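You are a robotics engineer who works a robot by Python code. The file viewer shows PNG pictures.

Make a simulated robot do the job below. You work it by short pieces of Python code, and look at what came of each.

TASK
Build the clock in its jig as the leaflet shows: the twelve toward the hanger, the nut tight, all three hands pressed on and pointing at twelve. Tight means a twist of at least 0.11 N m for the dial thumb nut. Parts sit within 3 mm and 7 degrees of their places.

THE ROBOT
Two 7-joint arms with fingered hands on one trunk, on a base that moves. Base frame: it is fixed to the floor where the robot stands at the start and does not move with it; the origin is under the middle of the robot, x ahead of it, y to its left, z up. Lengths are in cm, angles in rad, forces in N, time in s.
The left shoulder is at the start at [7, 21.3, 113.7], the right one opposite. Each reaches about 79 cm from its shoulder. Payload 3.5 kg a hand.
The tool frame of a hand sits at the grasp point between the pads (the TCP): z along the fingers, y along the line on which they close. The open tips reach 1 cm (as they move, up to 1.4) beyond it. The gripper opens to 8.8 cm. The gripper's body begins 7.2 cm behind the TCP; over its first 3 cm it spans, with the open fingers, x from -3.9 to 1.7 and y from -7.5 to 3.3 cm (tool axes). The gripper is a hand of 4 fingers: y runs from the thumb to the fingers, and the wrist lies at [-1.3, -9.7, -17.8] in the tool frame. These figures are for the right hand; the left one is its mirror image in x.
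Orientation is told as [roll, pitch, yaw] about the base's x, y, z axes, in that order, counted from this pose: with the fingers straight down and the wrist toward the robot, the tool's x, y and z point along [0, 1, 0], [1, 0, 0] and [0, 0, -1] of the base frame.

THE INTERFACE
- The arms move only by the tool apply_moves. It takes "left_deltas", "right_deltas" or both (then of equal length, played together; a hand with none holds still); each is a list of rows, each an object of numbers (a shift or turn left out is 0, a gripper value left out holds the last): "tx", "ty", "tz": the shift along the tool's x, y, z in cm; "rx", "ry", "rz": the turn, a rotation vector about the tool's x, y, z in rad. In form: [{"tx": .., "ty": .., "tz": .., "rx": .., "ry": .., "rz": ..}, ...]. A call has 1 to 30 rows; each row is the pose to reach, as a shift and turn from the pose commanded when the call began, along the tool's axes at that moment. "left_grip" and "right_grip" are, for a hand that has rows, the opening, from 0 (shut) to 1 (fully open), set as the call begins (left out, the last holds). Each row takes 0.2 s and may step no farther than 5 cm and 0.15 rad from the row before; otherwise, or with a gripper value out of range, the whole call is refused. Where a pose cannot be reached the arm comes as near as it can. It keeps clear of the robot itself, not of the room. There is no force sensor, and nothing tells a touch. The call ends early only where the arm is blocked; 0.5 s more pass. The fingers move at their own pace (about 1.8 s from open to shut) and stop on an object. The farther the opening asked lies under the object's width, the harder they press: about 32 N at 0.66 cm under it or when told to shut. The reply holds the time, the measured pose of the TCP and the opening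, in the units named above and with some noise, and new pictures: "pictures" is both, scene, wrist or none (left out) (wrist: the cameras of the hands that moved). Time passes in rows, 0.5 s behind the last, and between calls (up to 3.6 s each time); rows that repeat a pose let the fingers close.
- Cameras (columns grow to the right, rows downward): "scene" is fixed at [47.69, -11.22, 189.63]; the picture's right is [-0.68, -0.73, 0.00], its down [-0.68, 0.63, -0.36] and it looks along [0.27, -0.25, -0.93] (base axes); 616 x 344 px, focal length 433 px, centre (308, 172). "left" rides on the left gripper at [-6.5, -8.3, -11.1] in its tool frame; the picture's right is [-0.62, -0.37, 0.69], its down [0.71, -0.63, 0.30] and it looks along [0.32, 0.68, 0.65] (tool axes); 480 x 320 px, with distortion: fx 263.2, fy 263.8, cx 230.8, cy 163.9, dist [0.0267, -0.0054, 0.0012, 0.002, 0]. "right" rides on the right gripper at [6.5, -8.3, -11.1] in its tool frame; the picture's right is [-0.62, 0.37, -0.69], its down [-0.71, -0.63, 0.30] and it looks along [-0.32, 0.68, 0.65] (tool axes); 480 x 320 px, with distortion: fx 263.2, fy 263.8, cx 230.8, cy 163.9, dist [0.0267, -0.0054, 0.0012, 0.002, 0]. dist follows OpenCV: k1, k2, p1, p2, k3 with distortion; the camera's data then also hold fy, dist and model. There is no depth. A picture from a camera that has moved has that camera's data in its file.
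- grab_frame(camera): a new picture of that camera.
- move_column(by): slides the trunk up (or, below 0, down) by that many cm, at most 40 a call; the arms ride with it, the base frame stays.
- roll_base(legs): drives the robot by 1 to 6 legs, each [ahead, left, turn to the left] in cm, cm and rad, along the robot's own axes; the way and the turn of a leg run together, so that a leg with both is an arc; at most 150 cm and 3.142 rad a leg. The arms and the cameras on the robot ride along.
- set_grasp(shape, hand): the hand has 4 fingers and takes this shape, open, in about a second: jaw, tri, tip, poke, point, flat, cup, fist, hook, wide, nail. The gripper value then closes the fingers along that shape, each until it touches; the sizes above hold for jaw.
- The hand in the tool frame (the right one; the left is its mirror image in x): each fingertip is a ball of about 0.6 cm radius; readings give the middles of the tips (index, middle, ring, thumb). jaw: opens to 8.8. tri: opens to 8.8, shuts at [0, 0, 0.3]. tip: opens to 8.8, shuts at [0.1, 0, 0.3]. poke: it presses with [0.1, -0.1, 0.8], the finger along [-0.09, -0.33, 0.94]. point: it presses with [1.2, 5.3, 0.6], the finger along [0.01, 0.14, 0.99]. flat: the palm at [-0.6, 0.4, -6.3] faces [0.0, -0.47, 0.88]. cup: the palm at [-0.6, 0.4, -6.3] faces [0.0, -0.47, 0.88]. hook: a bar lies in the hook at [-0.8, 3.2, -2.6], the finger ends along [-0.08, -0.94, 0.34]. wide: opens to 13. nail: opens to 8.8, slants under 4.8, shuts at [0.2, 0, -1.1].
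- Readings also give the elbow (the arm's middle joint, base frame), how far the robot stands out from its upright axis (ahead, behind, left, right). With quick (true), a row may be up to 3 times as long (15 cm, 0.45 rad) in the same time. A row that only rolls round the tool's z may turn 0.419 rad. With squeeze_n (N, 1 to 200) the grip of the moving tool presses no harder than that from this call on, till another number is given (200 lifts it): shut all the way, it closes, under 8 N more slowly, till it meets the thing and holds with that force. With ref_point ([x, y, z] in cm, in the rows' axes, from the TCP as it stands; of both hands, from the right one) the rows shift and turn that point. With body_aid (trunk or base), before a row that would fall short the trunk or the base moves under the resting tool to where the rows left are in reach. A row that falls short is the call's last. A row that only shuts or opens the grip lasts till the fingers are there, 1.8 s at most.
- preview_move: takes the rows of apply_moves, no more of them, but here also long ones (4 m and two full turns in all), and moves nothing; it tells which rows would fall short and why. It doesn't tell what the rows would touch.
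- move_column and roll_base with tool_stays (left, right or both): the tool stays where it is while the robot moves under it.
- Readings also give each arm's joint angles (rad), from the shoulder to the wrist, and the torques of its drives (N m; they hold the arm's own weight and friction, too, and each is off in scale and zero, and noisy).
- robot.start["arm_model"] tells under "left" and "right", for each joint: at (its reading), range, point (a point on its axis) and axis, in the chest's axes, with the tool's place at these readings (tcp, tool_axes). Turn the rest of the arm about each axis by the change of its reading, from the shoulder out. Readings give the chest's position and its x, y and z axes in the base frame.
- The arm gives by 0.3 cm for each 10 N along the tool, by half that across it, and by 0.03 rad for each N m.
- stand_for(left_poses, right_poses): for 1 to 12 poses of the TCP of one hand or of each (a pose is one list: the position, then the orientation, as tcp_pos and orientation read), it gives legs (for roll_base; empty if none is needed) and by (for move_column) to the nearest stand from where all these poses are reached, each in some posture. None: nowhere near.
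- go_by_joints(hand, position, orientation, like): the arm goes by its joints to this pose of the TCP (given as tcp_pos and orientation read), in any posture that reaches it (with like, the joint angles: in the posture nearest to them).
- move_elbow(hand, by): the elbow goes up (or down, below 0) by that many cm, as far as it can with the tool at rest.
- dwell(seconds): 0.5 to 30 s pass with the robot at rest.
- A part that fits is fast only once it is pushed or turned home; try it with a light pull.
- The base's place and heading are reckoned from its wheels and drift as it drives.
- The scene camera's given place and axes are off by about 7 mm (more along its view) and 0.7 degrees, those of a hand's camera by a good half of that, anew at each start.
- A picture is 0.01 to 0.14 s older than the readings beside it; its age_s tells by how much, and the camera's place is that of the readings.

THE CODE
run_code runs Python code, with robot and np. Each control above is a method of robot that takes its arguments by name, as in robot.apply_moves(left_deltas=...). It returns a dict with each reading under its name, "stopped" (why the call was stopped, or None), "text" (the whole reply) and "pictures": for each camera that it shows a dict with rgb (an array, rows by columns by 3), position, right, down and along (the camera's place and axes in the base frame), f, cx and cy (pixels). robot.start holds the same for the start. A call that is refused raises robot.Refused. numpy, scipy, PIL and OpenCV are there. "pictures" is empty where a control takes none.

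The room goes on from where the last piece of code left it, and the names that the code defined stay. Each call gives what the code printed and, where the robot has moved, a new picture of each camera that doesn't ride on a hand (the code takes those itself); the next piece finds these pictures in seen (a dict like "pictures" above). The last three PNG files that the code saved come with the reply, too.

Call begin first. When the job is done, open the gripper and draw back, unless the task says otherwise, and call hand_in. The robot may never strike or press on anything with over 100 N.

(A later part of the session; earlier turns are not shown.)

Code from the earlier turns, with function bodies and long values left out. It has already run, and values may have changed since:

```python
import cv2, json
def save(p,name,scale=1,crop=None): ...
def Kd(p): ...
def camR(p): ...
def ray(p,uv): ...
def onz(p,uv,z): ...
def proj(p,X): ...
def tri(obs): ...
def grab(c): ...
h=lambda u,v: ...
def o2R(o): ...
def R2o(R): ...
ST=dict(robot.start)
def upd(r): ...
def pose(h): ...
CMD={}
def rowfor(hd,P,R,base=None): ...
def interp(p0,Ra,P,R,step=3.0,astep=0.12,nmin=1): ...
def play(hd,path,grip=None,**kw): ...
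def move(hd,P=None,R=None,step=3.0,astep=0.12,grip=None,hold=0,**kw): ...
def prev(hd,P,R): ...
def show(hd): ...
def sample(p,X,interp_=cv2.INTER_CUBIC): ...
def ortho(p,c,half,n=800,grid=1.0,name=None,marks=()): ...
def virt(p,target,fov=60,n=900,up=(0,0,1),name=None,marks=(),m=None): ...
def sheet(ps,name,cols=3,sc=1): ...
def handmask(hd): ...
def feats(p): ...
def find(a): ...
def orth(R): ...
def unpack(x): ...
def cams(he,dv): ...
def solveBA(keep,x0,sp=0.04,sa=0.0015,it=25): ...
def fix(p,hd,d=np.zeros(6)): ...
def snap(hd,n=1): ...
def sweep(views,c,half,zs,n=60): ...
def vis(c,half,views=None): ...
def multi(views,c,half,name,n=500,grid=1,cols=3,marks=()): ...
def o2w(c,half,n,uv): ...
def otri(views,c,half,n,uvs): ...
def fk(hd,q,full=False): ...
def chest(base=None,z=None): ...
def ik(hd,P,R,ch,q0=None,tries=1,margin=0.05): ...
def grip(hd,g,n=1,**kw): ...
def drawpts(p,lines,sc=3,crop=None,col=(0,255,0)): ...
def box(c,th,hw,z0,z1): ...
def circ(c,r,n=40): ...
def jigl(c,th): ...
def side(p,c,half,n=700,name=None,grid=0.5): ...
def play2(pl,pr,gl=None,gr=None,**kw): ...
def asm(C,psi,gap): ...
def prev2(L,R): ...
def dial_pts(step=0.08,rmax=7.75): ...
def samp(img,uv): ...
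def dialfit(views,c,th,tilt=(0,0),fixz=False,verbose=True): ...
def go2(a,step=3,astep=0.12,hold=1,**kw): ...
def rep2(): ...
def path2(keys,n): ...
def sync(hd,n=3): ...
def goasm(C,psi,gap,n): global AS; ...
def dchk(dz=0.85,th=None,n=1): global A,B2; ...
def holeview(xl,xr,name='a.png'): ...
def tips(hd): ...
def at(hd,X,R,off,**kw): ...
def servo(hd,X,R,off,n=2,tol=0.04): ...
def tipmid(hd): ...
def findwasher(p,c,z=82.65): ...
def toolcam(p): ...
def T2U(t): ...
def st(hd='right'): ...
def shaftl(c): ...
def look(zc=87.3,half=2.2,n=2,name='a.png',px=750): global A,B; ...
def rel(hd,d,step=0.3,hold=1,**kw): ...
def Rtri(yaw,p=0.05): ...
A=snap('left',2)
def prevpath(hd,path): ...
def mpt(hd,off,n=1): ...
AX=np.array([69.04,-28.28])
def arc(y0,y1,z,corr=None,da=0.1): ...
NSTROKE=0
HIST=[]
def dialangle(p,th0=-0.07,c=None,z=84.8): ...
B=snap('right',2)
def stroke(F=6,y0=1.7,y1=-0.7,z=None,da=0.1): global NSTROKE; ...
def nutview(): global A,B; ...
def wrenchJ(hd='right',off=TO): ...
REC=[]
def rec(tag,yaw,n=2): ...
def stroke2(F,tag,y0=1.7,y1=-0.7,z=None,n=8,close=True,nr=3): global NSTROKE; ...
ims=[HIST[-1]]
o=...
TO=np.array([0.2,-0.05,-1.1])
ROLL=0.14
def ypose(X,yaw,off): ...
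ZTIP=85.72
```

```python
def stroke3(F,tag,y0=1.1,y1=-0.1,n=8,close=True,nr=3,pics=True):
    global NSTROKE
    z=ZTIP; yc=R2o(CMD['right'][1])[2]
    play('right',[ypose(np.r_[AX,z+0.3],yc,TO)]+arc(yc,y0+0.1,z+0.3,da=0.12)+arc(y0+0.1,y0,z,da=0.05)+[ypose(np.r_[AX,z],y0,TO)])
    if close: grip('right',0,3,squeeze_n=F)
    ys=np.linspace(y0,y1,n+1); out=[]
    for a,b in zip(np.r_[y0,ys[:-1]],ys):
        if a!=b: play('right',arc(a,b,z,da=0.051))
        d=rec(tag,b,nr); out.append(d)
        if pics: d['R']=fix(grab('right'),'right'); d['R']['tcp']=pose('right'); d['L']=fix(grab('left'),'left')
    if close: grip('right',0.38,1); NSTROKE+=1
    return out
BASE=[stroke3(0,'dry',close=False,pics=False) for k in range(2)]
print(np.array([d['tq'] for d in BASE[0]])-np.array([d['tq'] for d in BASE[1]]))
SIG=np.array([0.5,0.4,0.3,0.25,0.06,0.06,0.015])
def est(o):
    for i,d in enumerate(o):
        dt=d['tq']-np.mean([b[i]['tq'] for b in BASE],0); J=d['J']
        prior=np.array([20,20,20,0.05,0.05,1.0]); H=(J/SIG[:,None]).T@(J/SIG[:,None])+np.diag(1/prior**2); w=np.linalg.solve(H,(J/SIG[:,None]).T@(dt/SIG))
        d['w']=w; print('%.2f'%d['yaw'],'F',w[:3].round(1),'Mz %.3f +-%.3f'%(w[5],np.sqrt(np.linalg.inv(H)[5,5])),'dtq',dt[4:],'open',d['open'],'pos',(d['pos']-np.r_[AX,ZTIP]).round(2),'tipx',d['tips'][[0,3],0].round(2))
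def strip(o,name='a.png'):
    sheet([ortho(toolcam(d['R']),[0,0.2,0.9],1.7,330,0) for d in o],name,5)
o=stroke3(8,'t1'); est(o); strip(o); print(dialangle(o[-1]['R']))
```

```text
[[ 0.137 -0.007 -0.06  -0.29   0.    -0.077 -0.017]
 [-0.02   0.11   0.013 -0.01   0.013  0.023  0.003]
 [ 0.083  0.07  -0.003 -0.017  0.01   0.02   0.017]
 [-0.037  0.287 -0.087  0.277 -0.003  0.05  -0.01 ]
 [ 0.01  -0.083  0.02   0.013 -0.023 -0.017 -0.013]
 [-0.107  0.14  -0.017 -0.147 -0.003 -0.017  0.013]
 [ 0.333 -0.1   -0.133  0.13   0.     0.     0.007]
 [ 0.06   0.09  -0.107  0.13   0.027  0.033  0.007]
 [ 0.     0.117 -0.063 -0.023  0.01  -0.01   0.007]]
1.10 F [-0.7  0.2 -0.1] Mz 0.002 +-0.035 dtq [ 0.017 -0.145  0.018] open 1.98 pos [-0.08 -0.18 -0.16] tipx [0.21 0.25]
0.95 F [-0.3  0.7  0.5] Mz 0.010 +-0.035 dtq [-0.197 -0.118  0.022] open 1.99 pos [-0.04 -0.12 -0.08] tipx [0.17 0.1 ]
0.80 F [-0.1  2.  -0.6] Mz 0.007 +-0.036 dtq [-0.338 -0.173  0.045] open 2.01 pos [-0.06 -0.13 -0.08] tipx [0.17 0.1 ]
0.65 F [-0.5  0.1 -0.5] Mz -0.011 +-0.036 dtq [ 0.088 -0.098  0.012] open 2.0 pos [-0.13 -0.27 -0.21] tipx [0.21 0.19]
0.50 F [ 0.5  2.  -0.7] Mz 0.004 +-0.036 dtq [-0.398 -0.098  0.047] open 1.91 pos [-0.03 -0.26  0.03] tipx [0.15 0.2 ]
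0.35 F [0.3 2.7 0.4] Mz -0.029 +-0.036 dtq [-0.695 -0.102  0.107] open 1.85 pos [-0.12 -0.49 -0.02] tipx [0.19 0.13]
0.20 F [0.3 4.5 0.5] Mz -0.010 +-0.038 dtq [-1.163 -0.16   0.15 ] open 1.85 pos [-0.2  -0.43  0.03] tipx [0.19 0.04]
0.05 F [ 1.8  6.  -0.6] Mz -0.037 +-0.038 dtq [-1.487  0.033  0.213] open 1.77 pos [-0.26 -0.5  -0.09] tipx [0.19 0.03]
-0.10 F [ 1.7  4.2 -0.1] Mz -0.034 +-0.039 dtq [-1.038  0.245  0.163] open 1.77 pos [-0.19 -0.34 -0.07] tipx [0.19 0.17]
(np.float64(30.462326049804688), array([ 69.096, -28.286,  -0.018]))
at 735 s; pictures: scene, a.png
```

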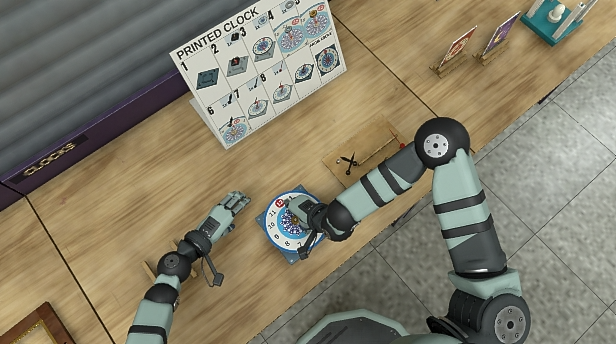

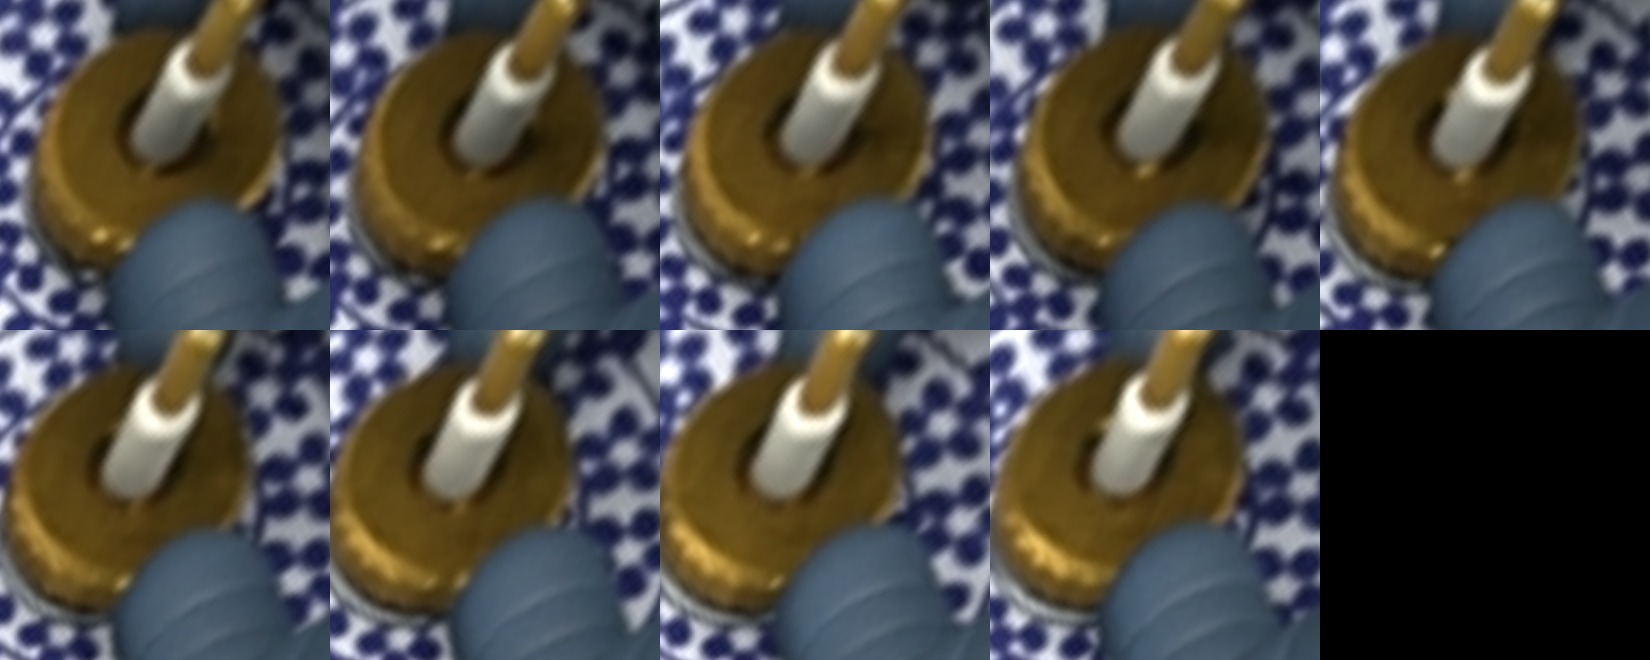

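```python
def stripL(o,name='b.png'):
    sheet([side(d['L'],[AX[0],AX[1],85.3],1.5,500,grid=5)[90:430] for d in o],name,3)
stripL(o)
```

```text
at 735 s; pictures: b.png
```

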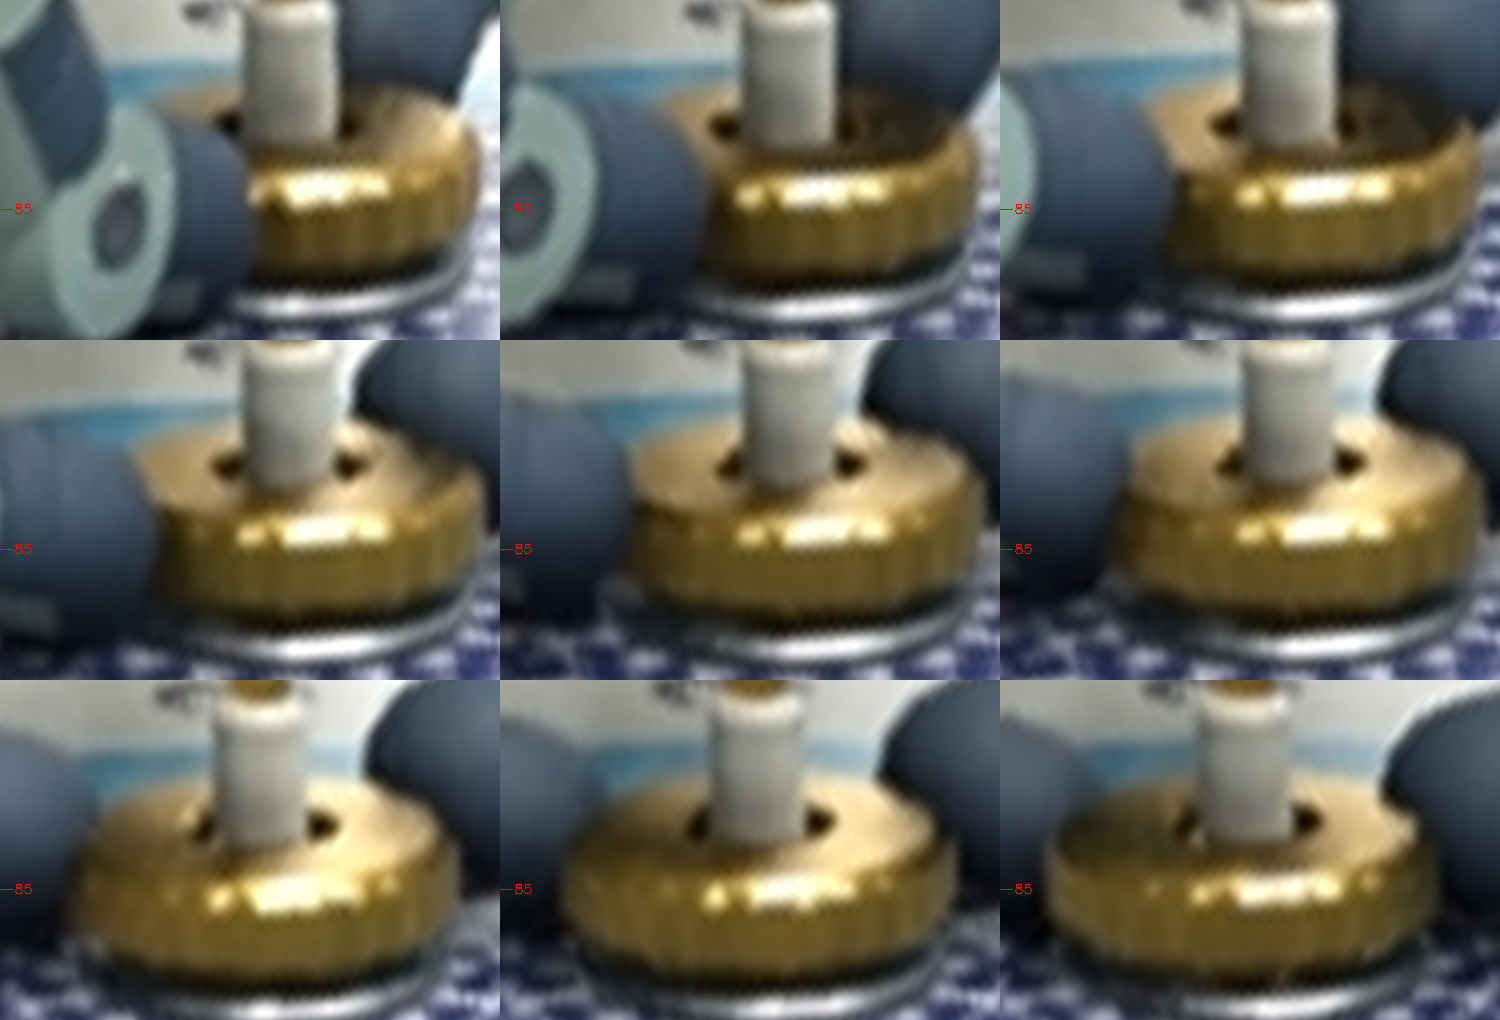

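```python
def shaftpos(p):
    im=side(p,[AX[0],AX[1],86.2],2.2,441,grid=50).astype(float)
    g=im[(220-72):(220-38)]; s=(g[...,0]-g[...,2]).mean(0)[160:290]; s=np.clip(s-25,0,None); s=np.minimum(s,40); u=(s*np.arange(160,290)).sum()/s.sum()
    col=im[:,int(u)-8:int(u)+9]; t=(col[...,0]-col[...,2]).mean(1)[170:240]; k=np.argmin(np.diff(cv2.GaussianBlur(t[:,None],(0,0),2)[:,0]))+170.5
    return (u-220)*0.01,86.2-(k-220)*0.01
def unwrap(p):
    du,zw=shaftpos(p); a=np.r_[AX,0]-p['position'];a[2]=0;a/=np.linalg.norm(a);r=np.array([a[1],-a[0],0]); c=np.r_[AX,zw]+du*r
    ph=np.radians(np.linspace(-70,70,700)); zz=np.linspace(-0.8,-1.4,60)
    X=c+1.15*(np.sin(ph)[None,:,None]*r-np.cos(ph)[None,:,None]*a)+zz[:,None,None]*np.array([0,0,1.])
    return sample(p,X),du,zw
U=[unwrap(d['L']) for d in o]; print([(round(u[1],2),round(u[2],2)) for u in U])
def enh(im):
    g=im.astype('f4').mean(2); g=cv2.GaussianBlur(g,(0,0),sigmaX=3,sigmaY=4); g=g-cv2.GaussianBlur(g,(0,0),sigmaX=25,sigmaY=1); return np.repeat(np.clip(128+g*14,0,255).astype('u1')[...,None],3,2)
sheet([np.hstack([u[0],enh(u[0])]) for u in U],'a.png',1)
```

```text
[(np.float64(-0.01), np.float64(86.56)), (np.float64(0.08), np.float64(86.22)), (np.float64(0.22), np.float64(86.28)), (np.float64(0.18), np.float64(86.26)), (np.float64(0.2), np.float64(86.28)), (np.float64(0.17), np.float64(86.28)), (np.float64(0.02), np.float64(86.12)), (np.float64(0.04), np.float64(86.16)), (np.float64(0.07), np.float64(86.18))]
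at 735 s; pictures: a.png
```

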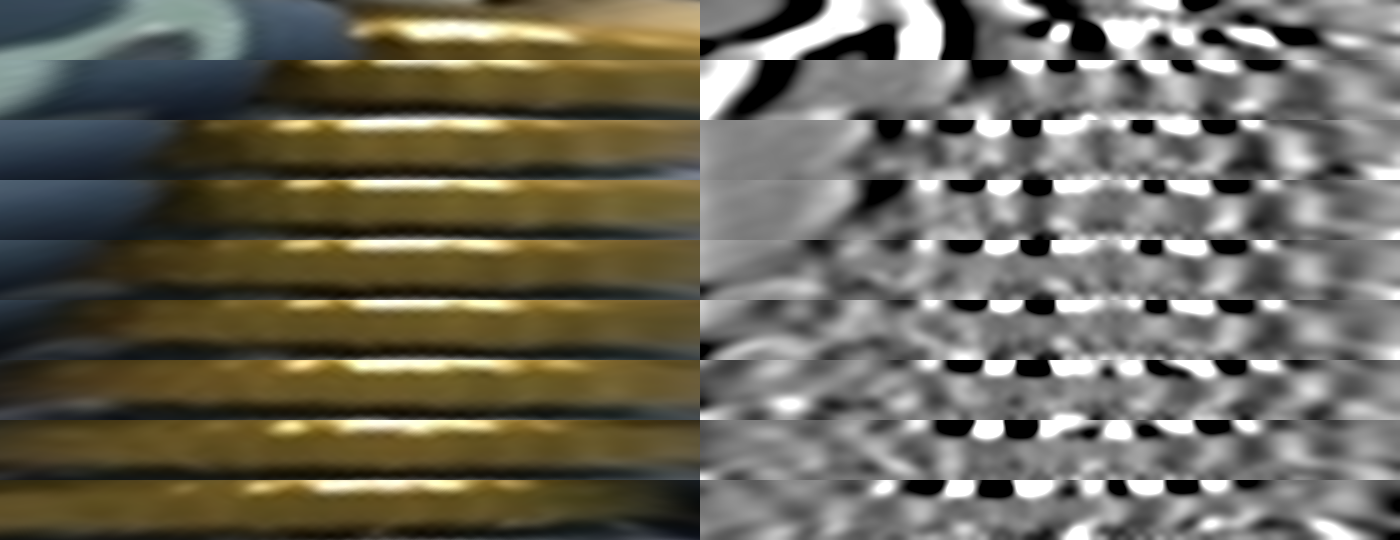

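```python
move('left',[79.3,-23,88],[0,-0.65,-1.35],step=1,hold=1); show('left')
z=ZTIP; play('right',[ypose(np.r_[AX,z+0.3],-0.1,TO)]+arc(-0.1,0.9,z+0.3,da=0.12)+arc(0.9,0.8,z,da=0.05)+[ypose(np.r_[AX,z],0.8,TO)])
d0=rec('open',0.8,4); grip('right',0,3,squeeze_n=8); o=[]; ys=0.8-0.05*np.arange(9)
for y in ys:
    play('right',[ypose(np.r_[AX,z],y,TO)]); d=rec('s',y,2); d['L']=snap('left',3); d['R']=snap('right'); o.append(d); print(round(y,2),round(d['my'],3),d['tq']-d0['tq'],d['open'])
stripL(o)
```

```text
left [79.41, -22.88, 87.75] [-0.002, -0.647, -1.352] open 6.93 q [1.48, 0.456, 1.089, 1.354, -0.241, -0.367, -1.651] elb [58.93, 15.27, 109.61] t 736.2
0.8 0.801 [-0.342  0.053 -0.13   0.375  0.035 -0.182  0.   ] 1.8
0.75 0.754 [-0.717 -0.577 -0.54   0.005  0.22  -0.077 -0.03 ] 1.8
0.7 0.701 [-0.293 -0.402  0.025  0.175  0.025  0.042  0.035] 1.8
0.65 0.655 [-0.648  0.393 -0.665  0.21   0.285  0.038 -0.02 ] 1.76
0.6 0.607 [-0.473 -0.007 -0.605  0.37   0.41   0.048  0.025] 1.76
0.55 0.556 [-0.862  0.007 -0.95   0.785  0.535 -0.082  0.03 ] 1.75
0.5 0.505 [-1.082  0.132 -0.35   1.365  0.08  -0.372  0.005] 1.74
0.45 0.452 [-0.837 -0.867  0.37   1.51  -0.255 -0.282  0.11 ] 1.73
0.4 0.402 [-0.872 -0.892  0.55   1.66  -0.375 -0.247  0.12 ] 1.73
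at 760 s; pictures: scene, b.png
```

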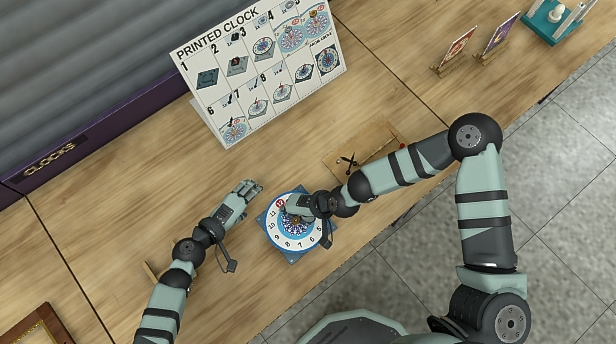

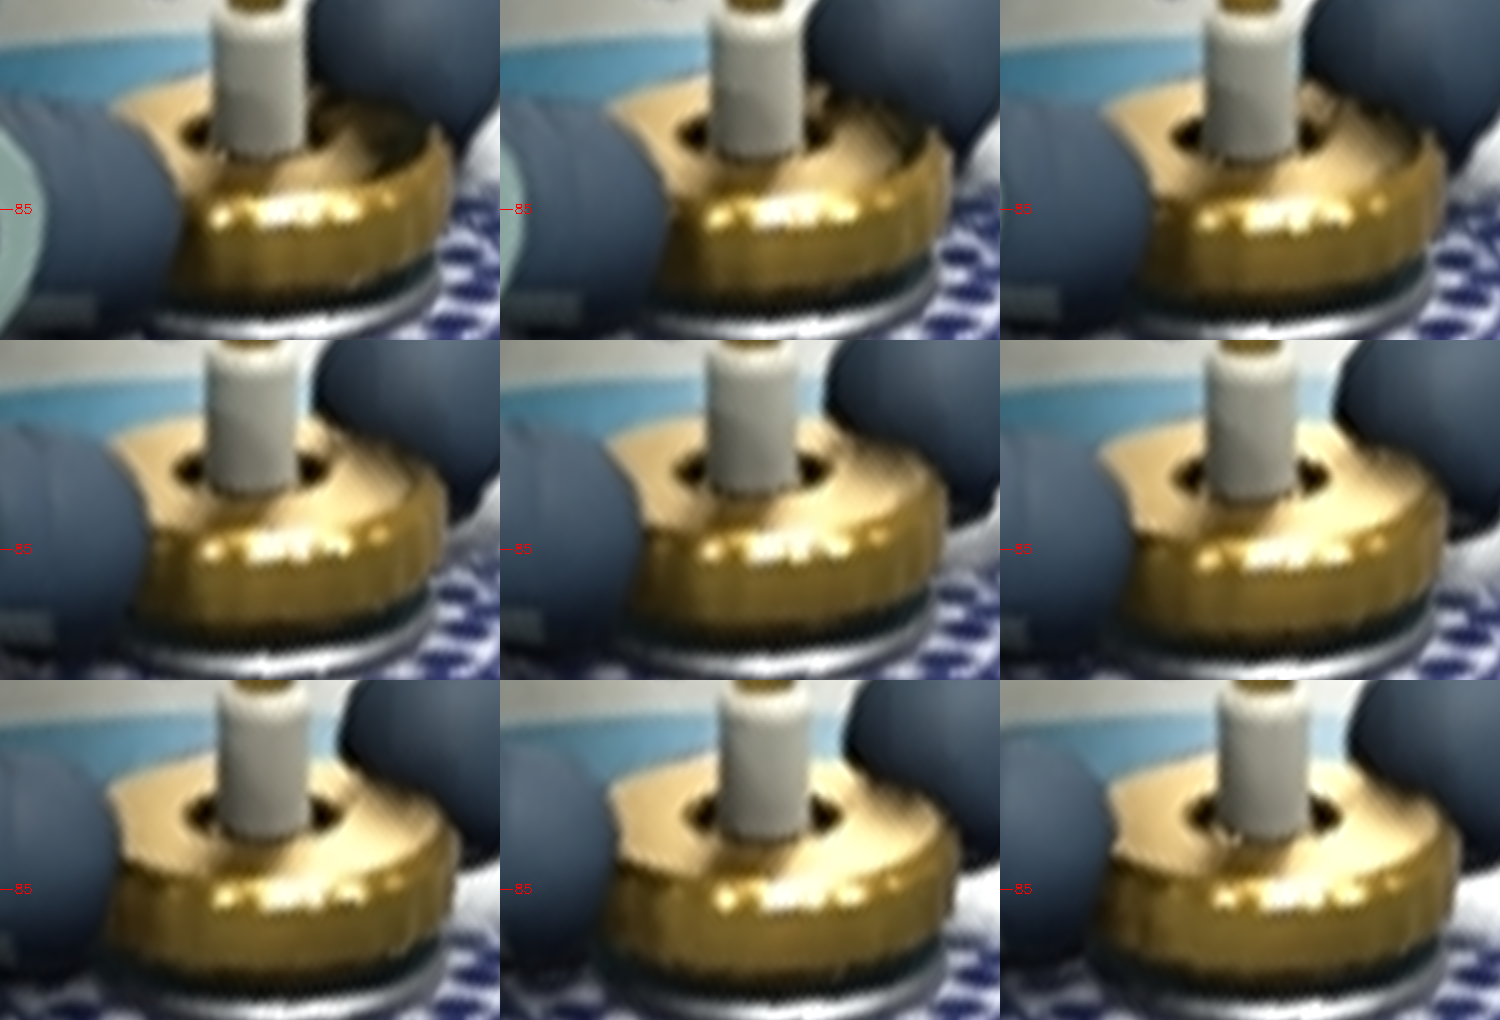

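```python
by=np.array([d['yaw'] for d in BASE[0]])[::-1]; bt=np.mean([[d['tq'] for d in b] for b in BASE],0)[::-1]
def est(o):
    for d in o:
        dt=d['tq']-np.array([np.interp(d['yaw'],by,bt[:,k]) for k in range(7)]); J=d['J']
        prior=np.array([20,20,20,0.05,0.05,1.0]); H=(J/SIG[:,None]).T@(J/SIG[:,None])+np.diag(1/prior**2); w=np.linalg.solve(H,(J/SIG[:,None]).T@(dt/SIG))
        d['w']=w; print('%.2f'%d['yaw'],'F',w[:3].round(1),'Mz %.3f'%w[5],'dtq',dt[4:],'open',d['open'],'pos',(d['pos']-np.r_[AX,ZTIP]).round(2),'tipx',d['tips'][[0,3],0].round(2))
est([d0]+o); grip('right',0.38,1); print(o[-1]['J'][4:])
o=stroke3(16,'t2',y0=0.95,y1=0.15,n=8); est(o); stripL(o); print(dialangle(o[-1]['R']))
```

```text
0.80 F [-0.1 -0.3  0.4] Mz -0.006 dtq [ 0.003 -0.004  0.005] open 3.38 pos [-0.18 -0.2   0.08] tipx [0.09 0.13]
0.80 F [-1.  -0.2  0.4] Mz 0.015 dtq [ 0.038 -0.187  0.005] open 1.8 pos [-0.15 -0.2   0.07] tipx [0.25 0.21]
0.75 F [-0.2 -0.  -1.3] Mz 0.026 dtq [ 0.223 -0.092 -0.026] open 1.8 pos [-0.13 -0.23 -0.11] tipx [0.25 0.2 ]
0.70 F [-0.1  0.  -0. ] Mz -0.049 dtq [0.028 0.017 0.038] open 1.8 pos [-0.09 -0.19 -0.09] tipx [0.25 0.15]
0.65 F [-0.6 -1.3  0.3] Mz -0.013 dtq [ 0.288  0.002 -0.018] open 1.76 pos [-0.05 -0.17  0.08] tipx [0.19 0.15]
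0.60 F [-1.1 -1.5  0.4] Mz -0.079 dtq [ 0.386 -0.011  0.027] open 1.76 pos [-0.07 -0.15  0.08] tipx [0.19 0.15]
0.55 F [-1.8 -1.4 -0.2] Mz -0.084 dtq [ 0.483 -0.163  0.033] open 1.75 pos [-0.06 -0.16  0.02] tipx [0.19 0.16]
0.50 F [-2.3  0.4  0.3] Mz 0.033 dtq [ 0.    -0.475  0.008] open 1.74 pos [-0.05 -0.22  0.1 ] tipx [0.19 0.24]
0.45 F [-1.7  2.2  0. ] Mz -0.060 dtq [-0.368 -0.409  0.113] open 1.73 pos [-0.06 -0.22  0.11] tipx [0.19 0.23]
0.40 F [-1.7  2.6  0.3] Mz -0.060 dtq [-0.522 -0.399  0.123] open 1.73 pos [-0.08 -0.25  0.12] tipx [0.19 0.23]
[[-0.064 -0.232 -0.131 -0.958  0.286 -0.035]
 [ 0.185 -0.078  0.043 -0.227 -0.824 -0.519]
 [-0.004  0.031  0.012  0.498  0.36  -0.789]]
0.95 F [-1.5  0.8 -0.5] Mz 0.013 dtq [ 0.033 -0.325  0.028] open 1.82 pos [-0.12 -0.28 -0.05] tipx [0.22 0.18]
0.85 F [-1.9  0.5 -2.2] Mz -0.013 dtq [ 0.388 -0.369  0.026] open 1.84 pos [-0.14 -0.29 -0.07] tipx [0.26 0.14]
0.75 F [-0.6  2.1  0.3] Mz -0.083 dtq [-0.445 -0.214  0.134] open 1.77 pos [-0.15 -0.2  -0.  ] tipx [0.26 0.03]
0.65 F [-0.8  2.9 -0.8] Mz -0.115 dtq [-0.455 -0.302  0.172] open 1.82 pos [-0.15 -0.22 -0.02] tipx [0.26 0.07]
0.55 F [ 0.2  5.7 -3. ] Mz -0.111 dtq [-0.854 -0.386  0.213] open 1.77 pos [-0.09 -0.4  -0.1 ] tipx [0.26 0.13]
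0.45 F [-0.7  2.   0.1] Mz -0.047 dtq [-0.442 -0.219  0.097] open 1.73 pos [-0.2  -0.27 -0.05] tipx [0.22 0.39]
0.35 F [-0.5  1.5  0.2] Mz -0.076 dtq [-0.315 -0.135  0.103] open 1.79 pos [-0.17 -0.25  0.05] tipx [0.2  0.37]
0.25 F [0.2 1.  0.7] Mz -0.034 dtq [-0.316  0.047  0.061] open 1.75 pos [-0.18 -0.22  0.01] tipx [0.13 0.17]
0.15 F [-0.2  1.9  1. ] Mz -0.005 dtq [-0.56  -0.074  0.074] open 1.74 pos [-0.2  -0.22 -0.05] tipx [0.13 0.15]
(np.float64(29.687639236450195), array([ 69.083, -28.219,  -0.03 ]))
at 783 s; pictures: scene, b.png
```

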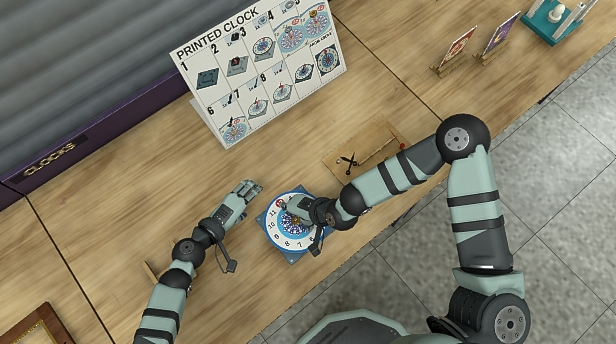

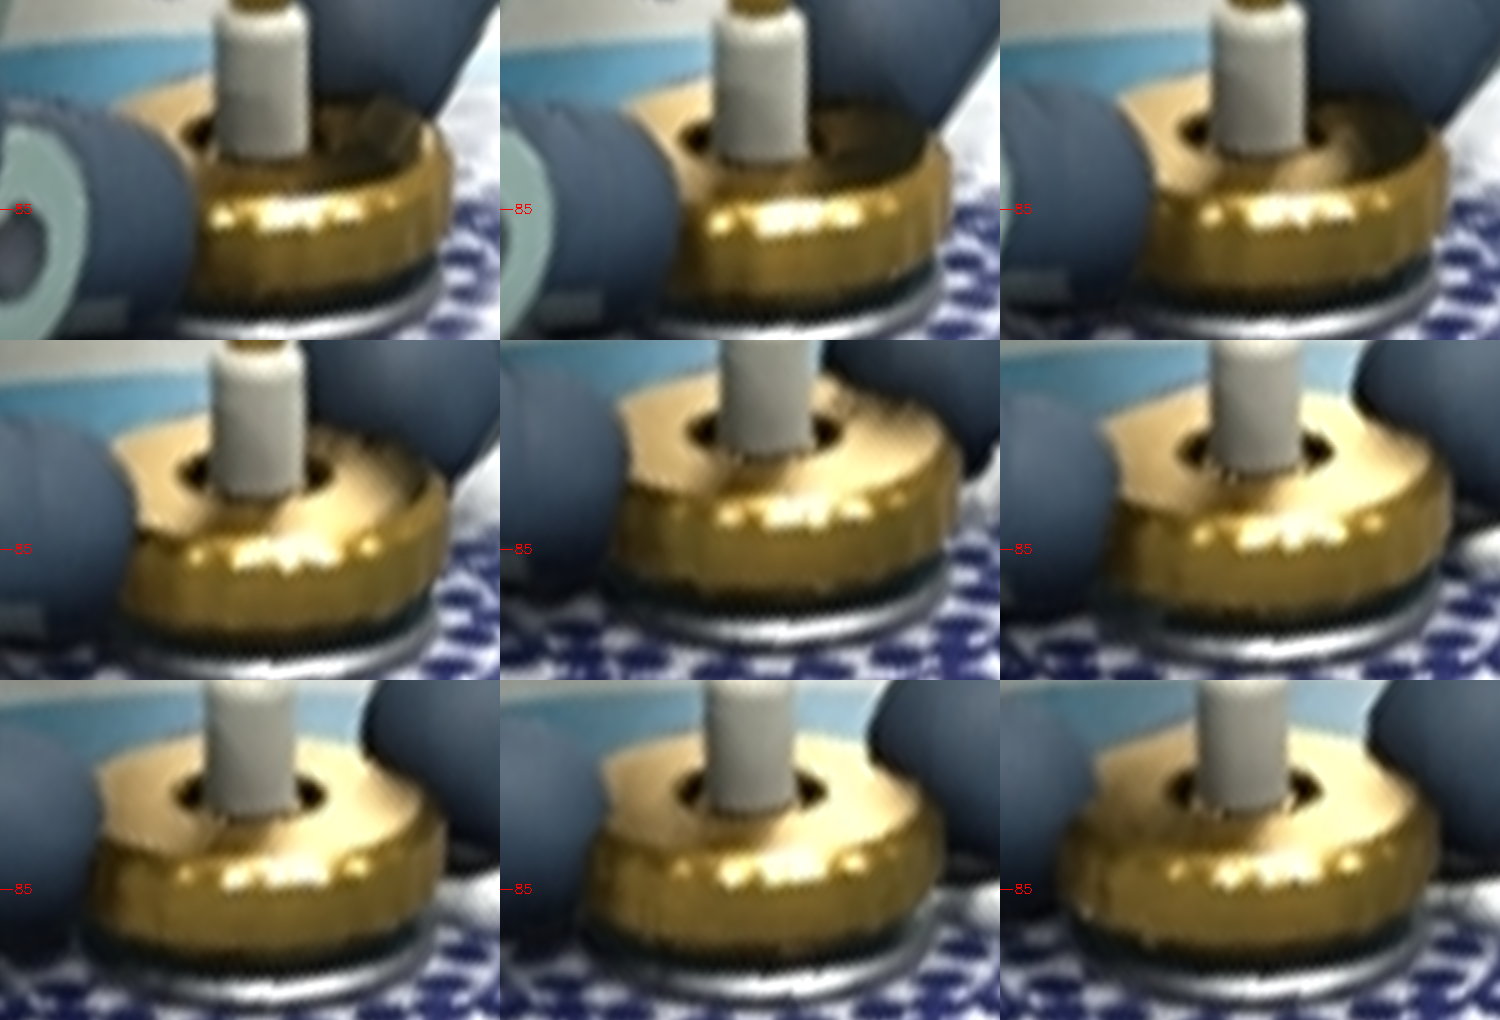

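```python
sheet([ortho(toolcam(d['R']),[0,0.2,0.9],1.7,330,0.5,marks=[(0,0.2)]) for d in o],'a.png',5)
for d in o: print(d['tqs'][:,4:].T.tolist())
```

```text
[[-0.79, -0.9, -0.87], [-0.4, -0.34, -0.28], [0.09, 0.07, 0.05]]
[[-0.51, -0.5, -0.49], [-0.25, -0.35, -0.45], [0.09, 0.05, 0.05]]
[[-1.12, -1.45, -1.43], [-0.01, -0.28, -0.21], [0.17, 0.15, 0.19]]
[[-1.27, -1.39, -1.37], [-0.23, -0.23, -0.24], [0.23, 0.2, 0.2]]
[[-1.6, -1.72, -1.74], [-0.22, -0.3, -0.3], [0.25, 0.25, 0.25]]
[[-1.27, -1.18, -1.19], [-0.06, -0.11, -0.01], [0.16, 0.14, 0.1]]
[[-1.14, -1.04, -0.88], [0.09, 0.17, -0.04], [0.17, 0.14, 0.11]]
[[-0.9, -0.97, -0.95], [0.32, 0.29, 0.32], [0.13, 0.08, 0.11]]
[[-0.9, -1.17, -1.18], [0.28, 0.21, 0.2], [0.14, 0.12, 0.11]]
at 783 s; pictures: a.png
```

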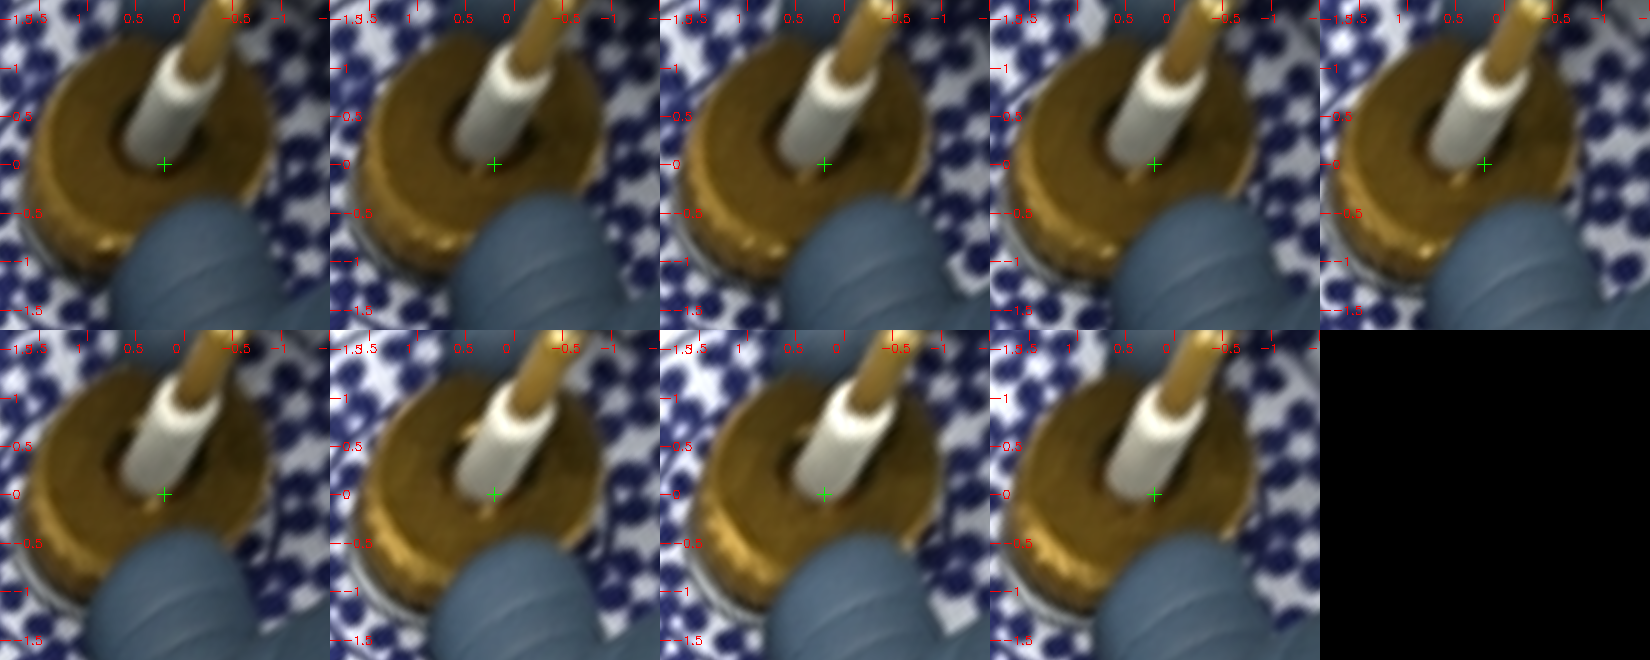

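```python
AX0=AX.copy(); AX=AX0+[0.14,0.16]; ZTIP=85.68
o=stroke3(26,'t3',y0=0.95,y1=0.15,n=8,nr=2); est(o); stripL(o); print(dialangle(o[-1]['R'],c=AX0))
```

```text
!! err 1.02 0.003 time_s: 797.0
left_tcp_pos: [79.45, -23.11, 87.89]
left_orientation: [-0.001, -0.645, -1.355]
left_opening: 6.93
left_shape: jaw
left_fingertips: [[-0.49, 4.17, 0.34], [0.91, 4.1, 0.3], [2.39, 4.12, 0.02], [-0.05, -4.26, 0.19]]
left_joint angles: [1.478, 0.457, 1.087, 1.354, -0.243, -0.368, -1.653]
left_joint torques: [15.36, 1.55, 6.09, -1.11, -1.46, 0.19, -0.04]
left_elbow: [58.71, 15.56, 109.42
  !! err 1.05 0.006 time_s: 798.3
left_tcp_pos: [79.25, -23.05, 87.8]
left_orientation: [0.001, -0.645, -1.355]
left_opening: 6.93
left_shape: jaw
left_fingertips: [[-0.49, 4.17, 0.34], [0.91, 4.1, 0.3], [2.39, 4.12, 0.02], [-0.05, -4.26, 0.19]]
left_joint angles: [1.478, 0.457, 1.089, 1.354, -0.243, -0.37, -1.653]
left_joint torques: [14.59, 0.78, 6.09, -1.71, -1.49, 0.1, -0.04]
left_elbow: [58.71, 15.56, 109.42]
ri
0.95 F [-2.8  1.1  0.9] Mz 0.035 dtq [-0.148 -0.6    0.053] open 1.13 pos [-0.07 -0.22  0.01] tipx [0.29 0.19]
0.85 F [-2.5  2.  -0. ] Mz -0.019 dtq [-0.212 -0.579  0.103] open 1.12 pos [-0.07 -0.21 -0.02] tipx [0.35 0.01]
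0.75 F [-4.7  4.2  0.8] Mz -0.037 dtq [-0.647 -1.107  0.204] open 1.02 pos [ 0.09 -0.39 -0.04] tipx [0.36 0.1 ]
0.65 F [-4.5  5.4 -0.9] Mz -0.031 dtq [-0.697 -1.203  0.207] open 1.02 pos [ 0.11 -0.43 -0.11] tipx [0.41 0.1 ]
0.55 F [-3.1  7.6 -2.7] Mz -0.080 dtq [-1.082 -1.148  0.273] open 0.99 pos [ 0.11 -0.46 -0.11] tipx [0.4  0.09]
0.45 F [-5.1 11.9 -1.3] Mz -0.017 dtq [-2.213 -1.824  0.368] open 0.87 pos [ 0.01 -0.84 -0.07] tipx [0.34 0.27]
0.35 F [-3.6 12.4 -3. ] Mz 0.002 dtq [-2.295 -1.693  0.343] open 0.84 pos [-0.03 -0.88 -0.04] tipx [0.34 0.16]
0.25 F [-3.2 14.  -4. ] Mz 0.006 dtq [-2.681 -1.783  0.369] open 0.83 pos [ 0.01 -1.02 -0.1 ] tipx [0.34 0.12]
0.15 F [-1.  15.5 -3.4] Mz 0.057 dtq [-3.407 -1.324  0.381] open 0.8 pos [-0.03 -1.05 -0.08] tipx [0.34 0.12]
(np.float64(30.497509002685547), array([ 69.02 , -28.276,  -0.03 ]))
at 801 s; pictures: scene, b.png
```

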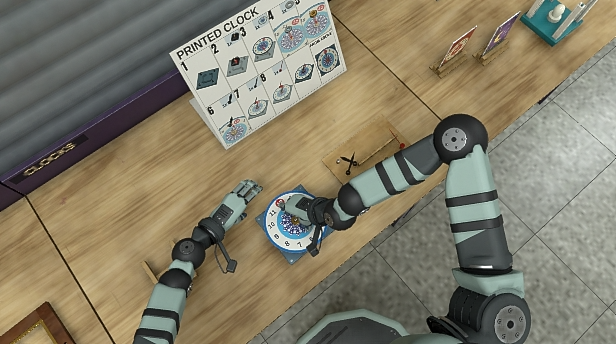

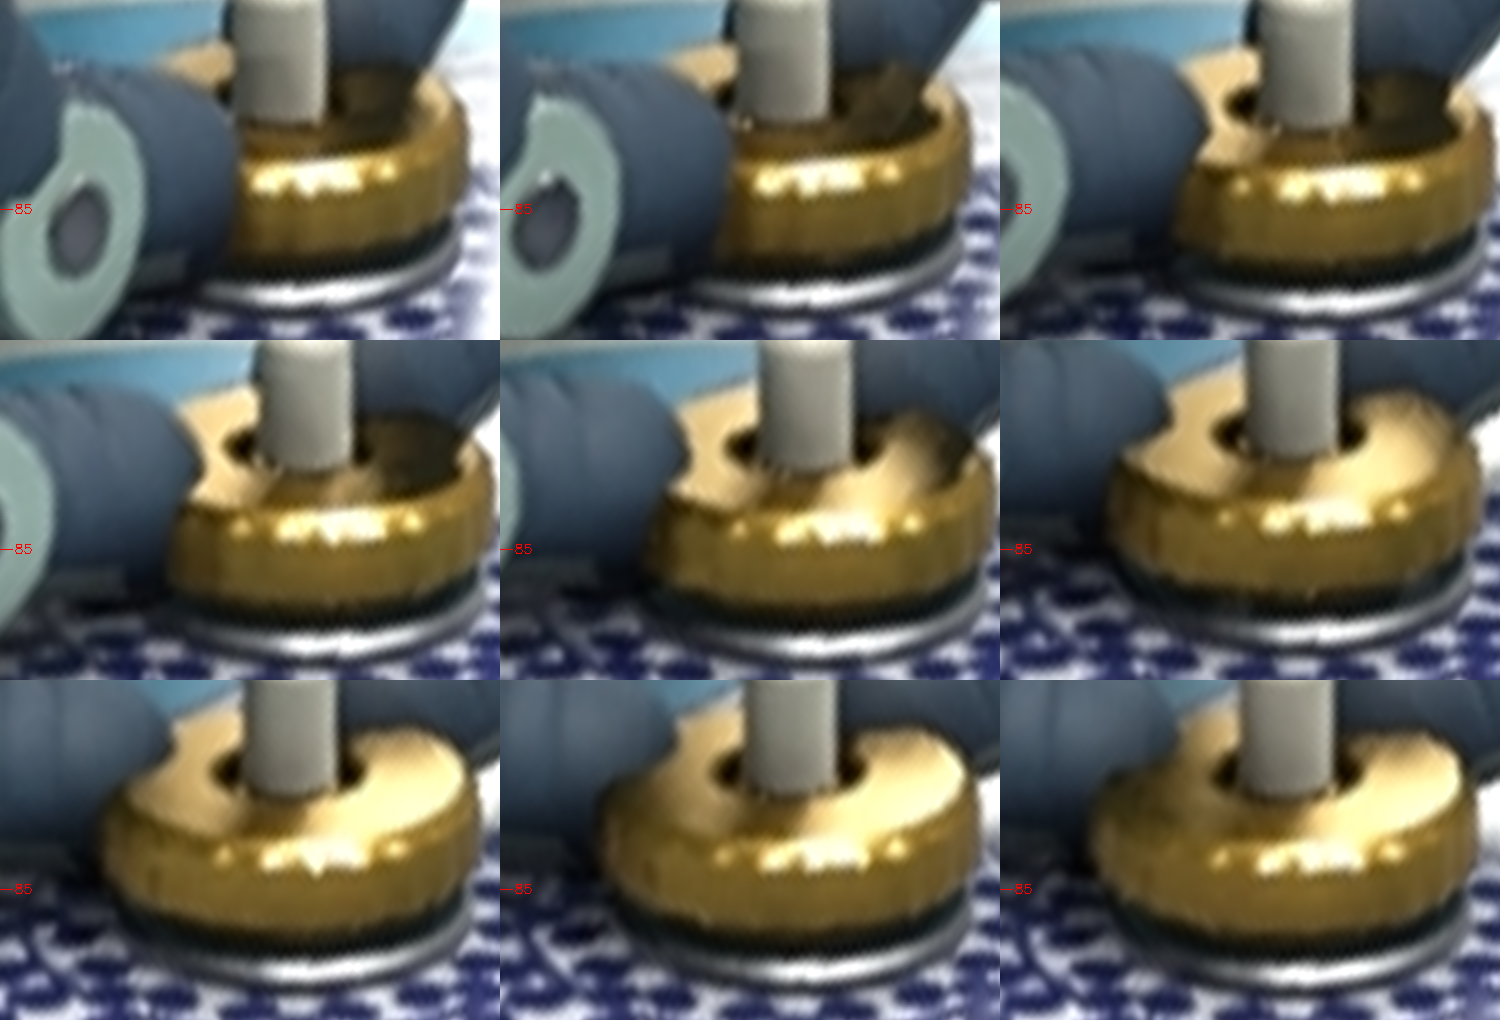

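```python
AXT=np.array([69.05,-28.27,85.4])
def est(o,base=None,pr=0.04):
    by_,bt_=base or (by,bt)
    for d in o:
        dt=d['tq']-np.array([np.interp(d['yaw'],by_,bt_[:,k]) for k in range(7)]); J=d['J'].copy()
        sh=chest()[1].T@(AXT-d['pos'])/100; J[:,:3]+=np.cross(J[:,3:],sh)
        prior=np.array([30,30,30,pr,pr,1.0]); H=(J/SIG[:,None]).T@(J/SIG[:,None])+np.diag(1/prior**2); w=np.linalg.solve(H,(J/SIG[:,None]).T@(dt/SIG))
        d['w']=w; print('%.2f'%d['yaw'],'F',w[:3].round(1),'Mz %.3f'%w[5],'open',d['open'],'pos',(d['pos']-AXT).round(2),'tipx',d['tips'][[0,1,3],0].round(2),'tipy',d['tips'][[0,1,3],1].round(2),'tipz',d['tips'][[0,1,3],2].round(2))
for t in('t1','t2','t3'): print(t); est([d for d in REC if d['tag']==t])
move('right',*ypose(np.r_[AX0,87],0.15,TO),step=0.5); move('right',*ypose(np.r_[AX0,92],0.6,TO))
upd(robot.set_grasp(shape='tri',hand='right')); grip('right',0.40,5)
look(86.2); print(dialfit([B],np.r_[AX0,84.8],-0.03))
```

```text
t1
1.10 F [-0.7  0.2 -0.1] Mz 0.001 open 1.98 pos [-0.09 -0.19  0.16] tipx [ 0.21 -0.73  0.25] tipy [ 1.63 -0.25 -1.48] tipz [-0.97 -4.75 -1.21]
0.95 F [-0.3  0.7  0.5] Mz 0.010 open 1.99 pos [-0.05 -0.13  0.24] tipx [ 0.17 -0.83  0.1 ] tipy [ 1.63 -0.21 -1.47] tipz [-1.09 -4.74 -1.28]
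0.80 F [-0.1  2.  -0.7] Mz 0.006 open 2.01 pos [-0.07 -0.14  0.24] tipx [ 0.17 -0.83  0.1 ] tipy [ 1.63 -0.21 -1.47] tipz [-1.09 -4.74 -1.28]
0.65 F [-0.5  0.1 -0.5] Mz -0.013 open 2.0 pos [-0.14 -0.28  0.11] tipx [ 0.21 -0.83  0.19] tipy [ 1.7  -0.21 -1.5 ] tipz [-1.02 -4.74 -1.17]
0.50 F [ 0.5  2.  -0.7] Mz 0.006 open 1.91 pos [-0.04 -0.27  0.35] tipx [ 0.15 -0.75  0.2 ] tipy [ 1.61 -0.2  -1.4 ] tipz [-1.03 -4.76 -1.22]
0.35 F [0.3 2.7 0.3] Mz -0.025 open 1.85 pos [-0.13 -0.5   0.3 ] tipx [ 0.19 -0.72  0.13] tipy [ 1.43 -0.19 -1.39] tipz [-1.17 -4.88 -1.2 ]
0.20 F [0.4 4.5 0.5] Mz -0.006 open 1.85 pos [-0.21 -0.44  0.35] tipx [ 0.19 -0.74  0.04] tipy [ 1.43 -0.21 -1.32] tipz [-1.17 -4.89 -1.13]
0.05 F [ 1.8  6.  -0.6] Mz -0.035 open 1.77 pos [-0.27 -0.51  0.23] tipx [ 0.19 -0.74  0.03] tipy [ 1.43 -0.21 -1.29] tipz [-1.17 -4.89 -1.11]
-0.10 F [ 1.7  4.1 -0.1] Mz -0.029 open 1.77 pos [-0.2  -0.35  0.25] tipx [ 0.19 -0.74  0.17] tipy [ 1.43 -0.21 -1.44] tipz [-1.17 -4.89 -1.26]
t2
0.95 F [-1.4  0.8 -0.5] Mz 0.011 open 1.82 pos [-0.13 -0.29  0.27] tipx [ 0.22 -0.7   0.18] tipy [ 1.52 -0.26 -1.46] tipz [-1.07 -4.77 -1.22]
0.85 F [-1.8  0.5 -2.2] Mz -0.015 open 1.84 pos [-0.15 -0.3   0.25] tipx [ 0.26 -0.68  0.14] tipy [ 1.51 -0.27 -1.33] tipz [-1.12 -4.81 -1.23]
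0.75 F [-0.6  2.1  0.3] Mz -0.084 open 1.77 pos [-0.16 -0.21  0.32] tipx [ 0.26 -0.68  0.03] tipy [ 1.51 -0.27 -1.43] tipz [-1.12 -4.81 -1.22]
0.65 F [-0.8  2.9 -0.8] Mz -0.116 open 1.82 pos [-0.16 -0.23  0.3 ] tipx [ 0.26 -0.68  0.07] tipy [ 1.51 -0.27 -1.43] tipz [-1.12 -4.81 -1.24]
0.55 F [ 0.2  5.7 -3. ] Mz -0.112 open 1.77 pos [-0.1  -0.41  0.22] tipx [ 0.26 -0.68  0.13] tipy [ 1.51 -0.27 -1.39] tipz [-1.12 -4.81 -1.12]
0.45 F [-0.7  2.   0.1] Mz -0.048 open 1.73 pos [-0.21 -0.28  0.27] tipx [ 0.22 -0.68  0.39] tipy [ 1.49 -0.27 -1.43] tipz [-1.1  -4.81 -1.14]
0.35 F [-0.5  1.4  0.2] Mz -0.074 open 1.79 pos [-0.18 -0.26  0.37] tipx [ 0.2  -0.68  0.37] tipy [ 1.52 -0.27 -1.48] tipz [-1.06 -4.81 -1.09]
0.25 F [0.2 0.9 0.7] Mz -0.032 open 1.75 pos [-0.19 -0.23  0.33] tipx [ 0.13 -0.68  0.17] tipy [ 1.55 -0.27 -1.5 ] tipz [-1.08 -4.81 -1.11]
0.15 F [-0.2  1.9  1. ] Mz -0.005 open 1.74 pos [-0.21 -0.23  0.27] tipx [ 0.13 -0.68  0.15] tipy [ 1.55 -0.27 -1.5 ] tipz [-1.08 -4.81 -1.11]
t3
0.95 F [-2.7  1.1  0.9] Mz 0.042 open 1.13 pos [ 0.06 -0.07  0.29] tipx [ 0.29 -0.72  0.19] tipy [ 1.2  -0.27 -1.34] tipz [-1.03 -4.86 -1.22]
0.85 F [-2.4  2.  -0. ] Mz -0.013 open 1.12 pos [ 0.06 -0.06  0.26] tipx [ 0.35 -0.72  0.01] tipy [ 0.96 -0.2  -1.35] tipz [-1.15 -4.92 -1.17]
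0.75 F [-4.5  4.2  0.6] Mz -0.022 open 1.02 pos [ 0.22 -0.24  0.24] tipx [ 0.36 -0.72  0.1 ] tipy [ 0.9  -0.2  -1.27] tipz [-1.24 -4.92 -1.23]
0.65 F [-4.4  5.4 -1. ] Mz -0.020 open 1.02 pos [ 0.24 -0.28  0.17] tipx [ 0.41 -0.72  0.1 ] tipy [ 1.05 -0.2  -1.27] tipz [-1.07 -4.92 -1.23]
0.55 F [-3.   7.6 -2.7] Mz -0.065 open 0.99 pos [ 0.24 -0.31  0.17] tipx [ 0.4  -0.72  0.09] tipy [ 0.94 -0.2  -1.33] tipz [-1.19 -4.92 -1.2 ]
0.45 F [-5.  11.9 -1.5] Mz -0.013 open 0.87 pos [ 0.14 -0.69  0.21] tipx [ 0.34 -0.72  0.27] tipy [ 0.76 -0.2  -1.23] tipz [-1.15 -4.92 -1.13]
0.35 F [-3.5 12.4 -3.1] Mz 0.003 open 0.84 pos [ 0.1  -0.73  0.24] tipx [ 0.34 -0.72  0.16] tipy [ 0.76 -0.2  -1.17] tipz [-1.15 -4.92 -1.25]
0.25 F [-3.1 14.1 -4.1] Mz 0.003 open 0.83 pos [ 0.14 -0.87  0.18] tipx [ 0.34 -0.72  0.12] tipy [ 0.76 -0.2  -1.06] tipz [-1.15 -4.92 -1.32]
0.15 F [-1.  15.6 -3.6] Mz 0.073 open 0.8 pos [ 0.1 -0.9  0.2] tipx [ 0.34 -0.72  0.12] tipy [ 0.76 -0.2  -1.06] tipz [-1.15 -4.92 -1.32]
left right dir [-0.997  0.078]; right right dir [ 0.083 -0.997]; cm/px 0.005874499332443258
dial [ 68.91  -28.304  84.815   0.004   0.005  -0.03 ] med res 0.4
[ 68.91  -28.304  84.815   0.004   0.005  -0.03 ]
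at 807 s; pictures: scene, a.png
```

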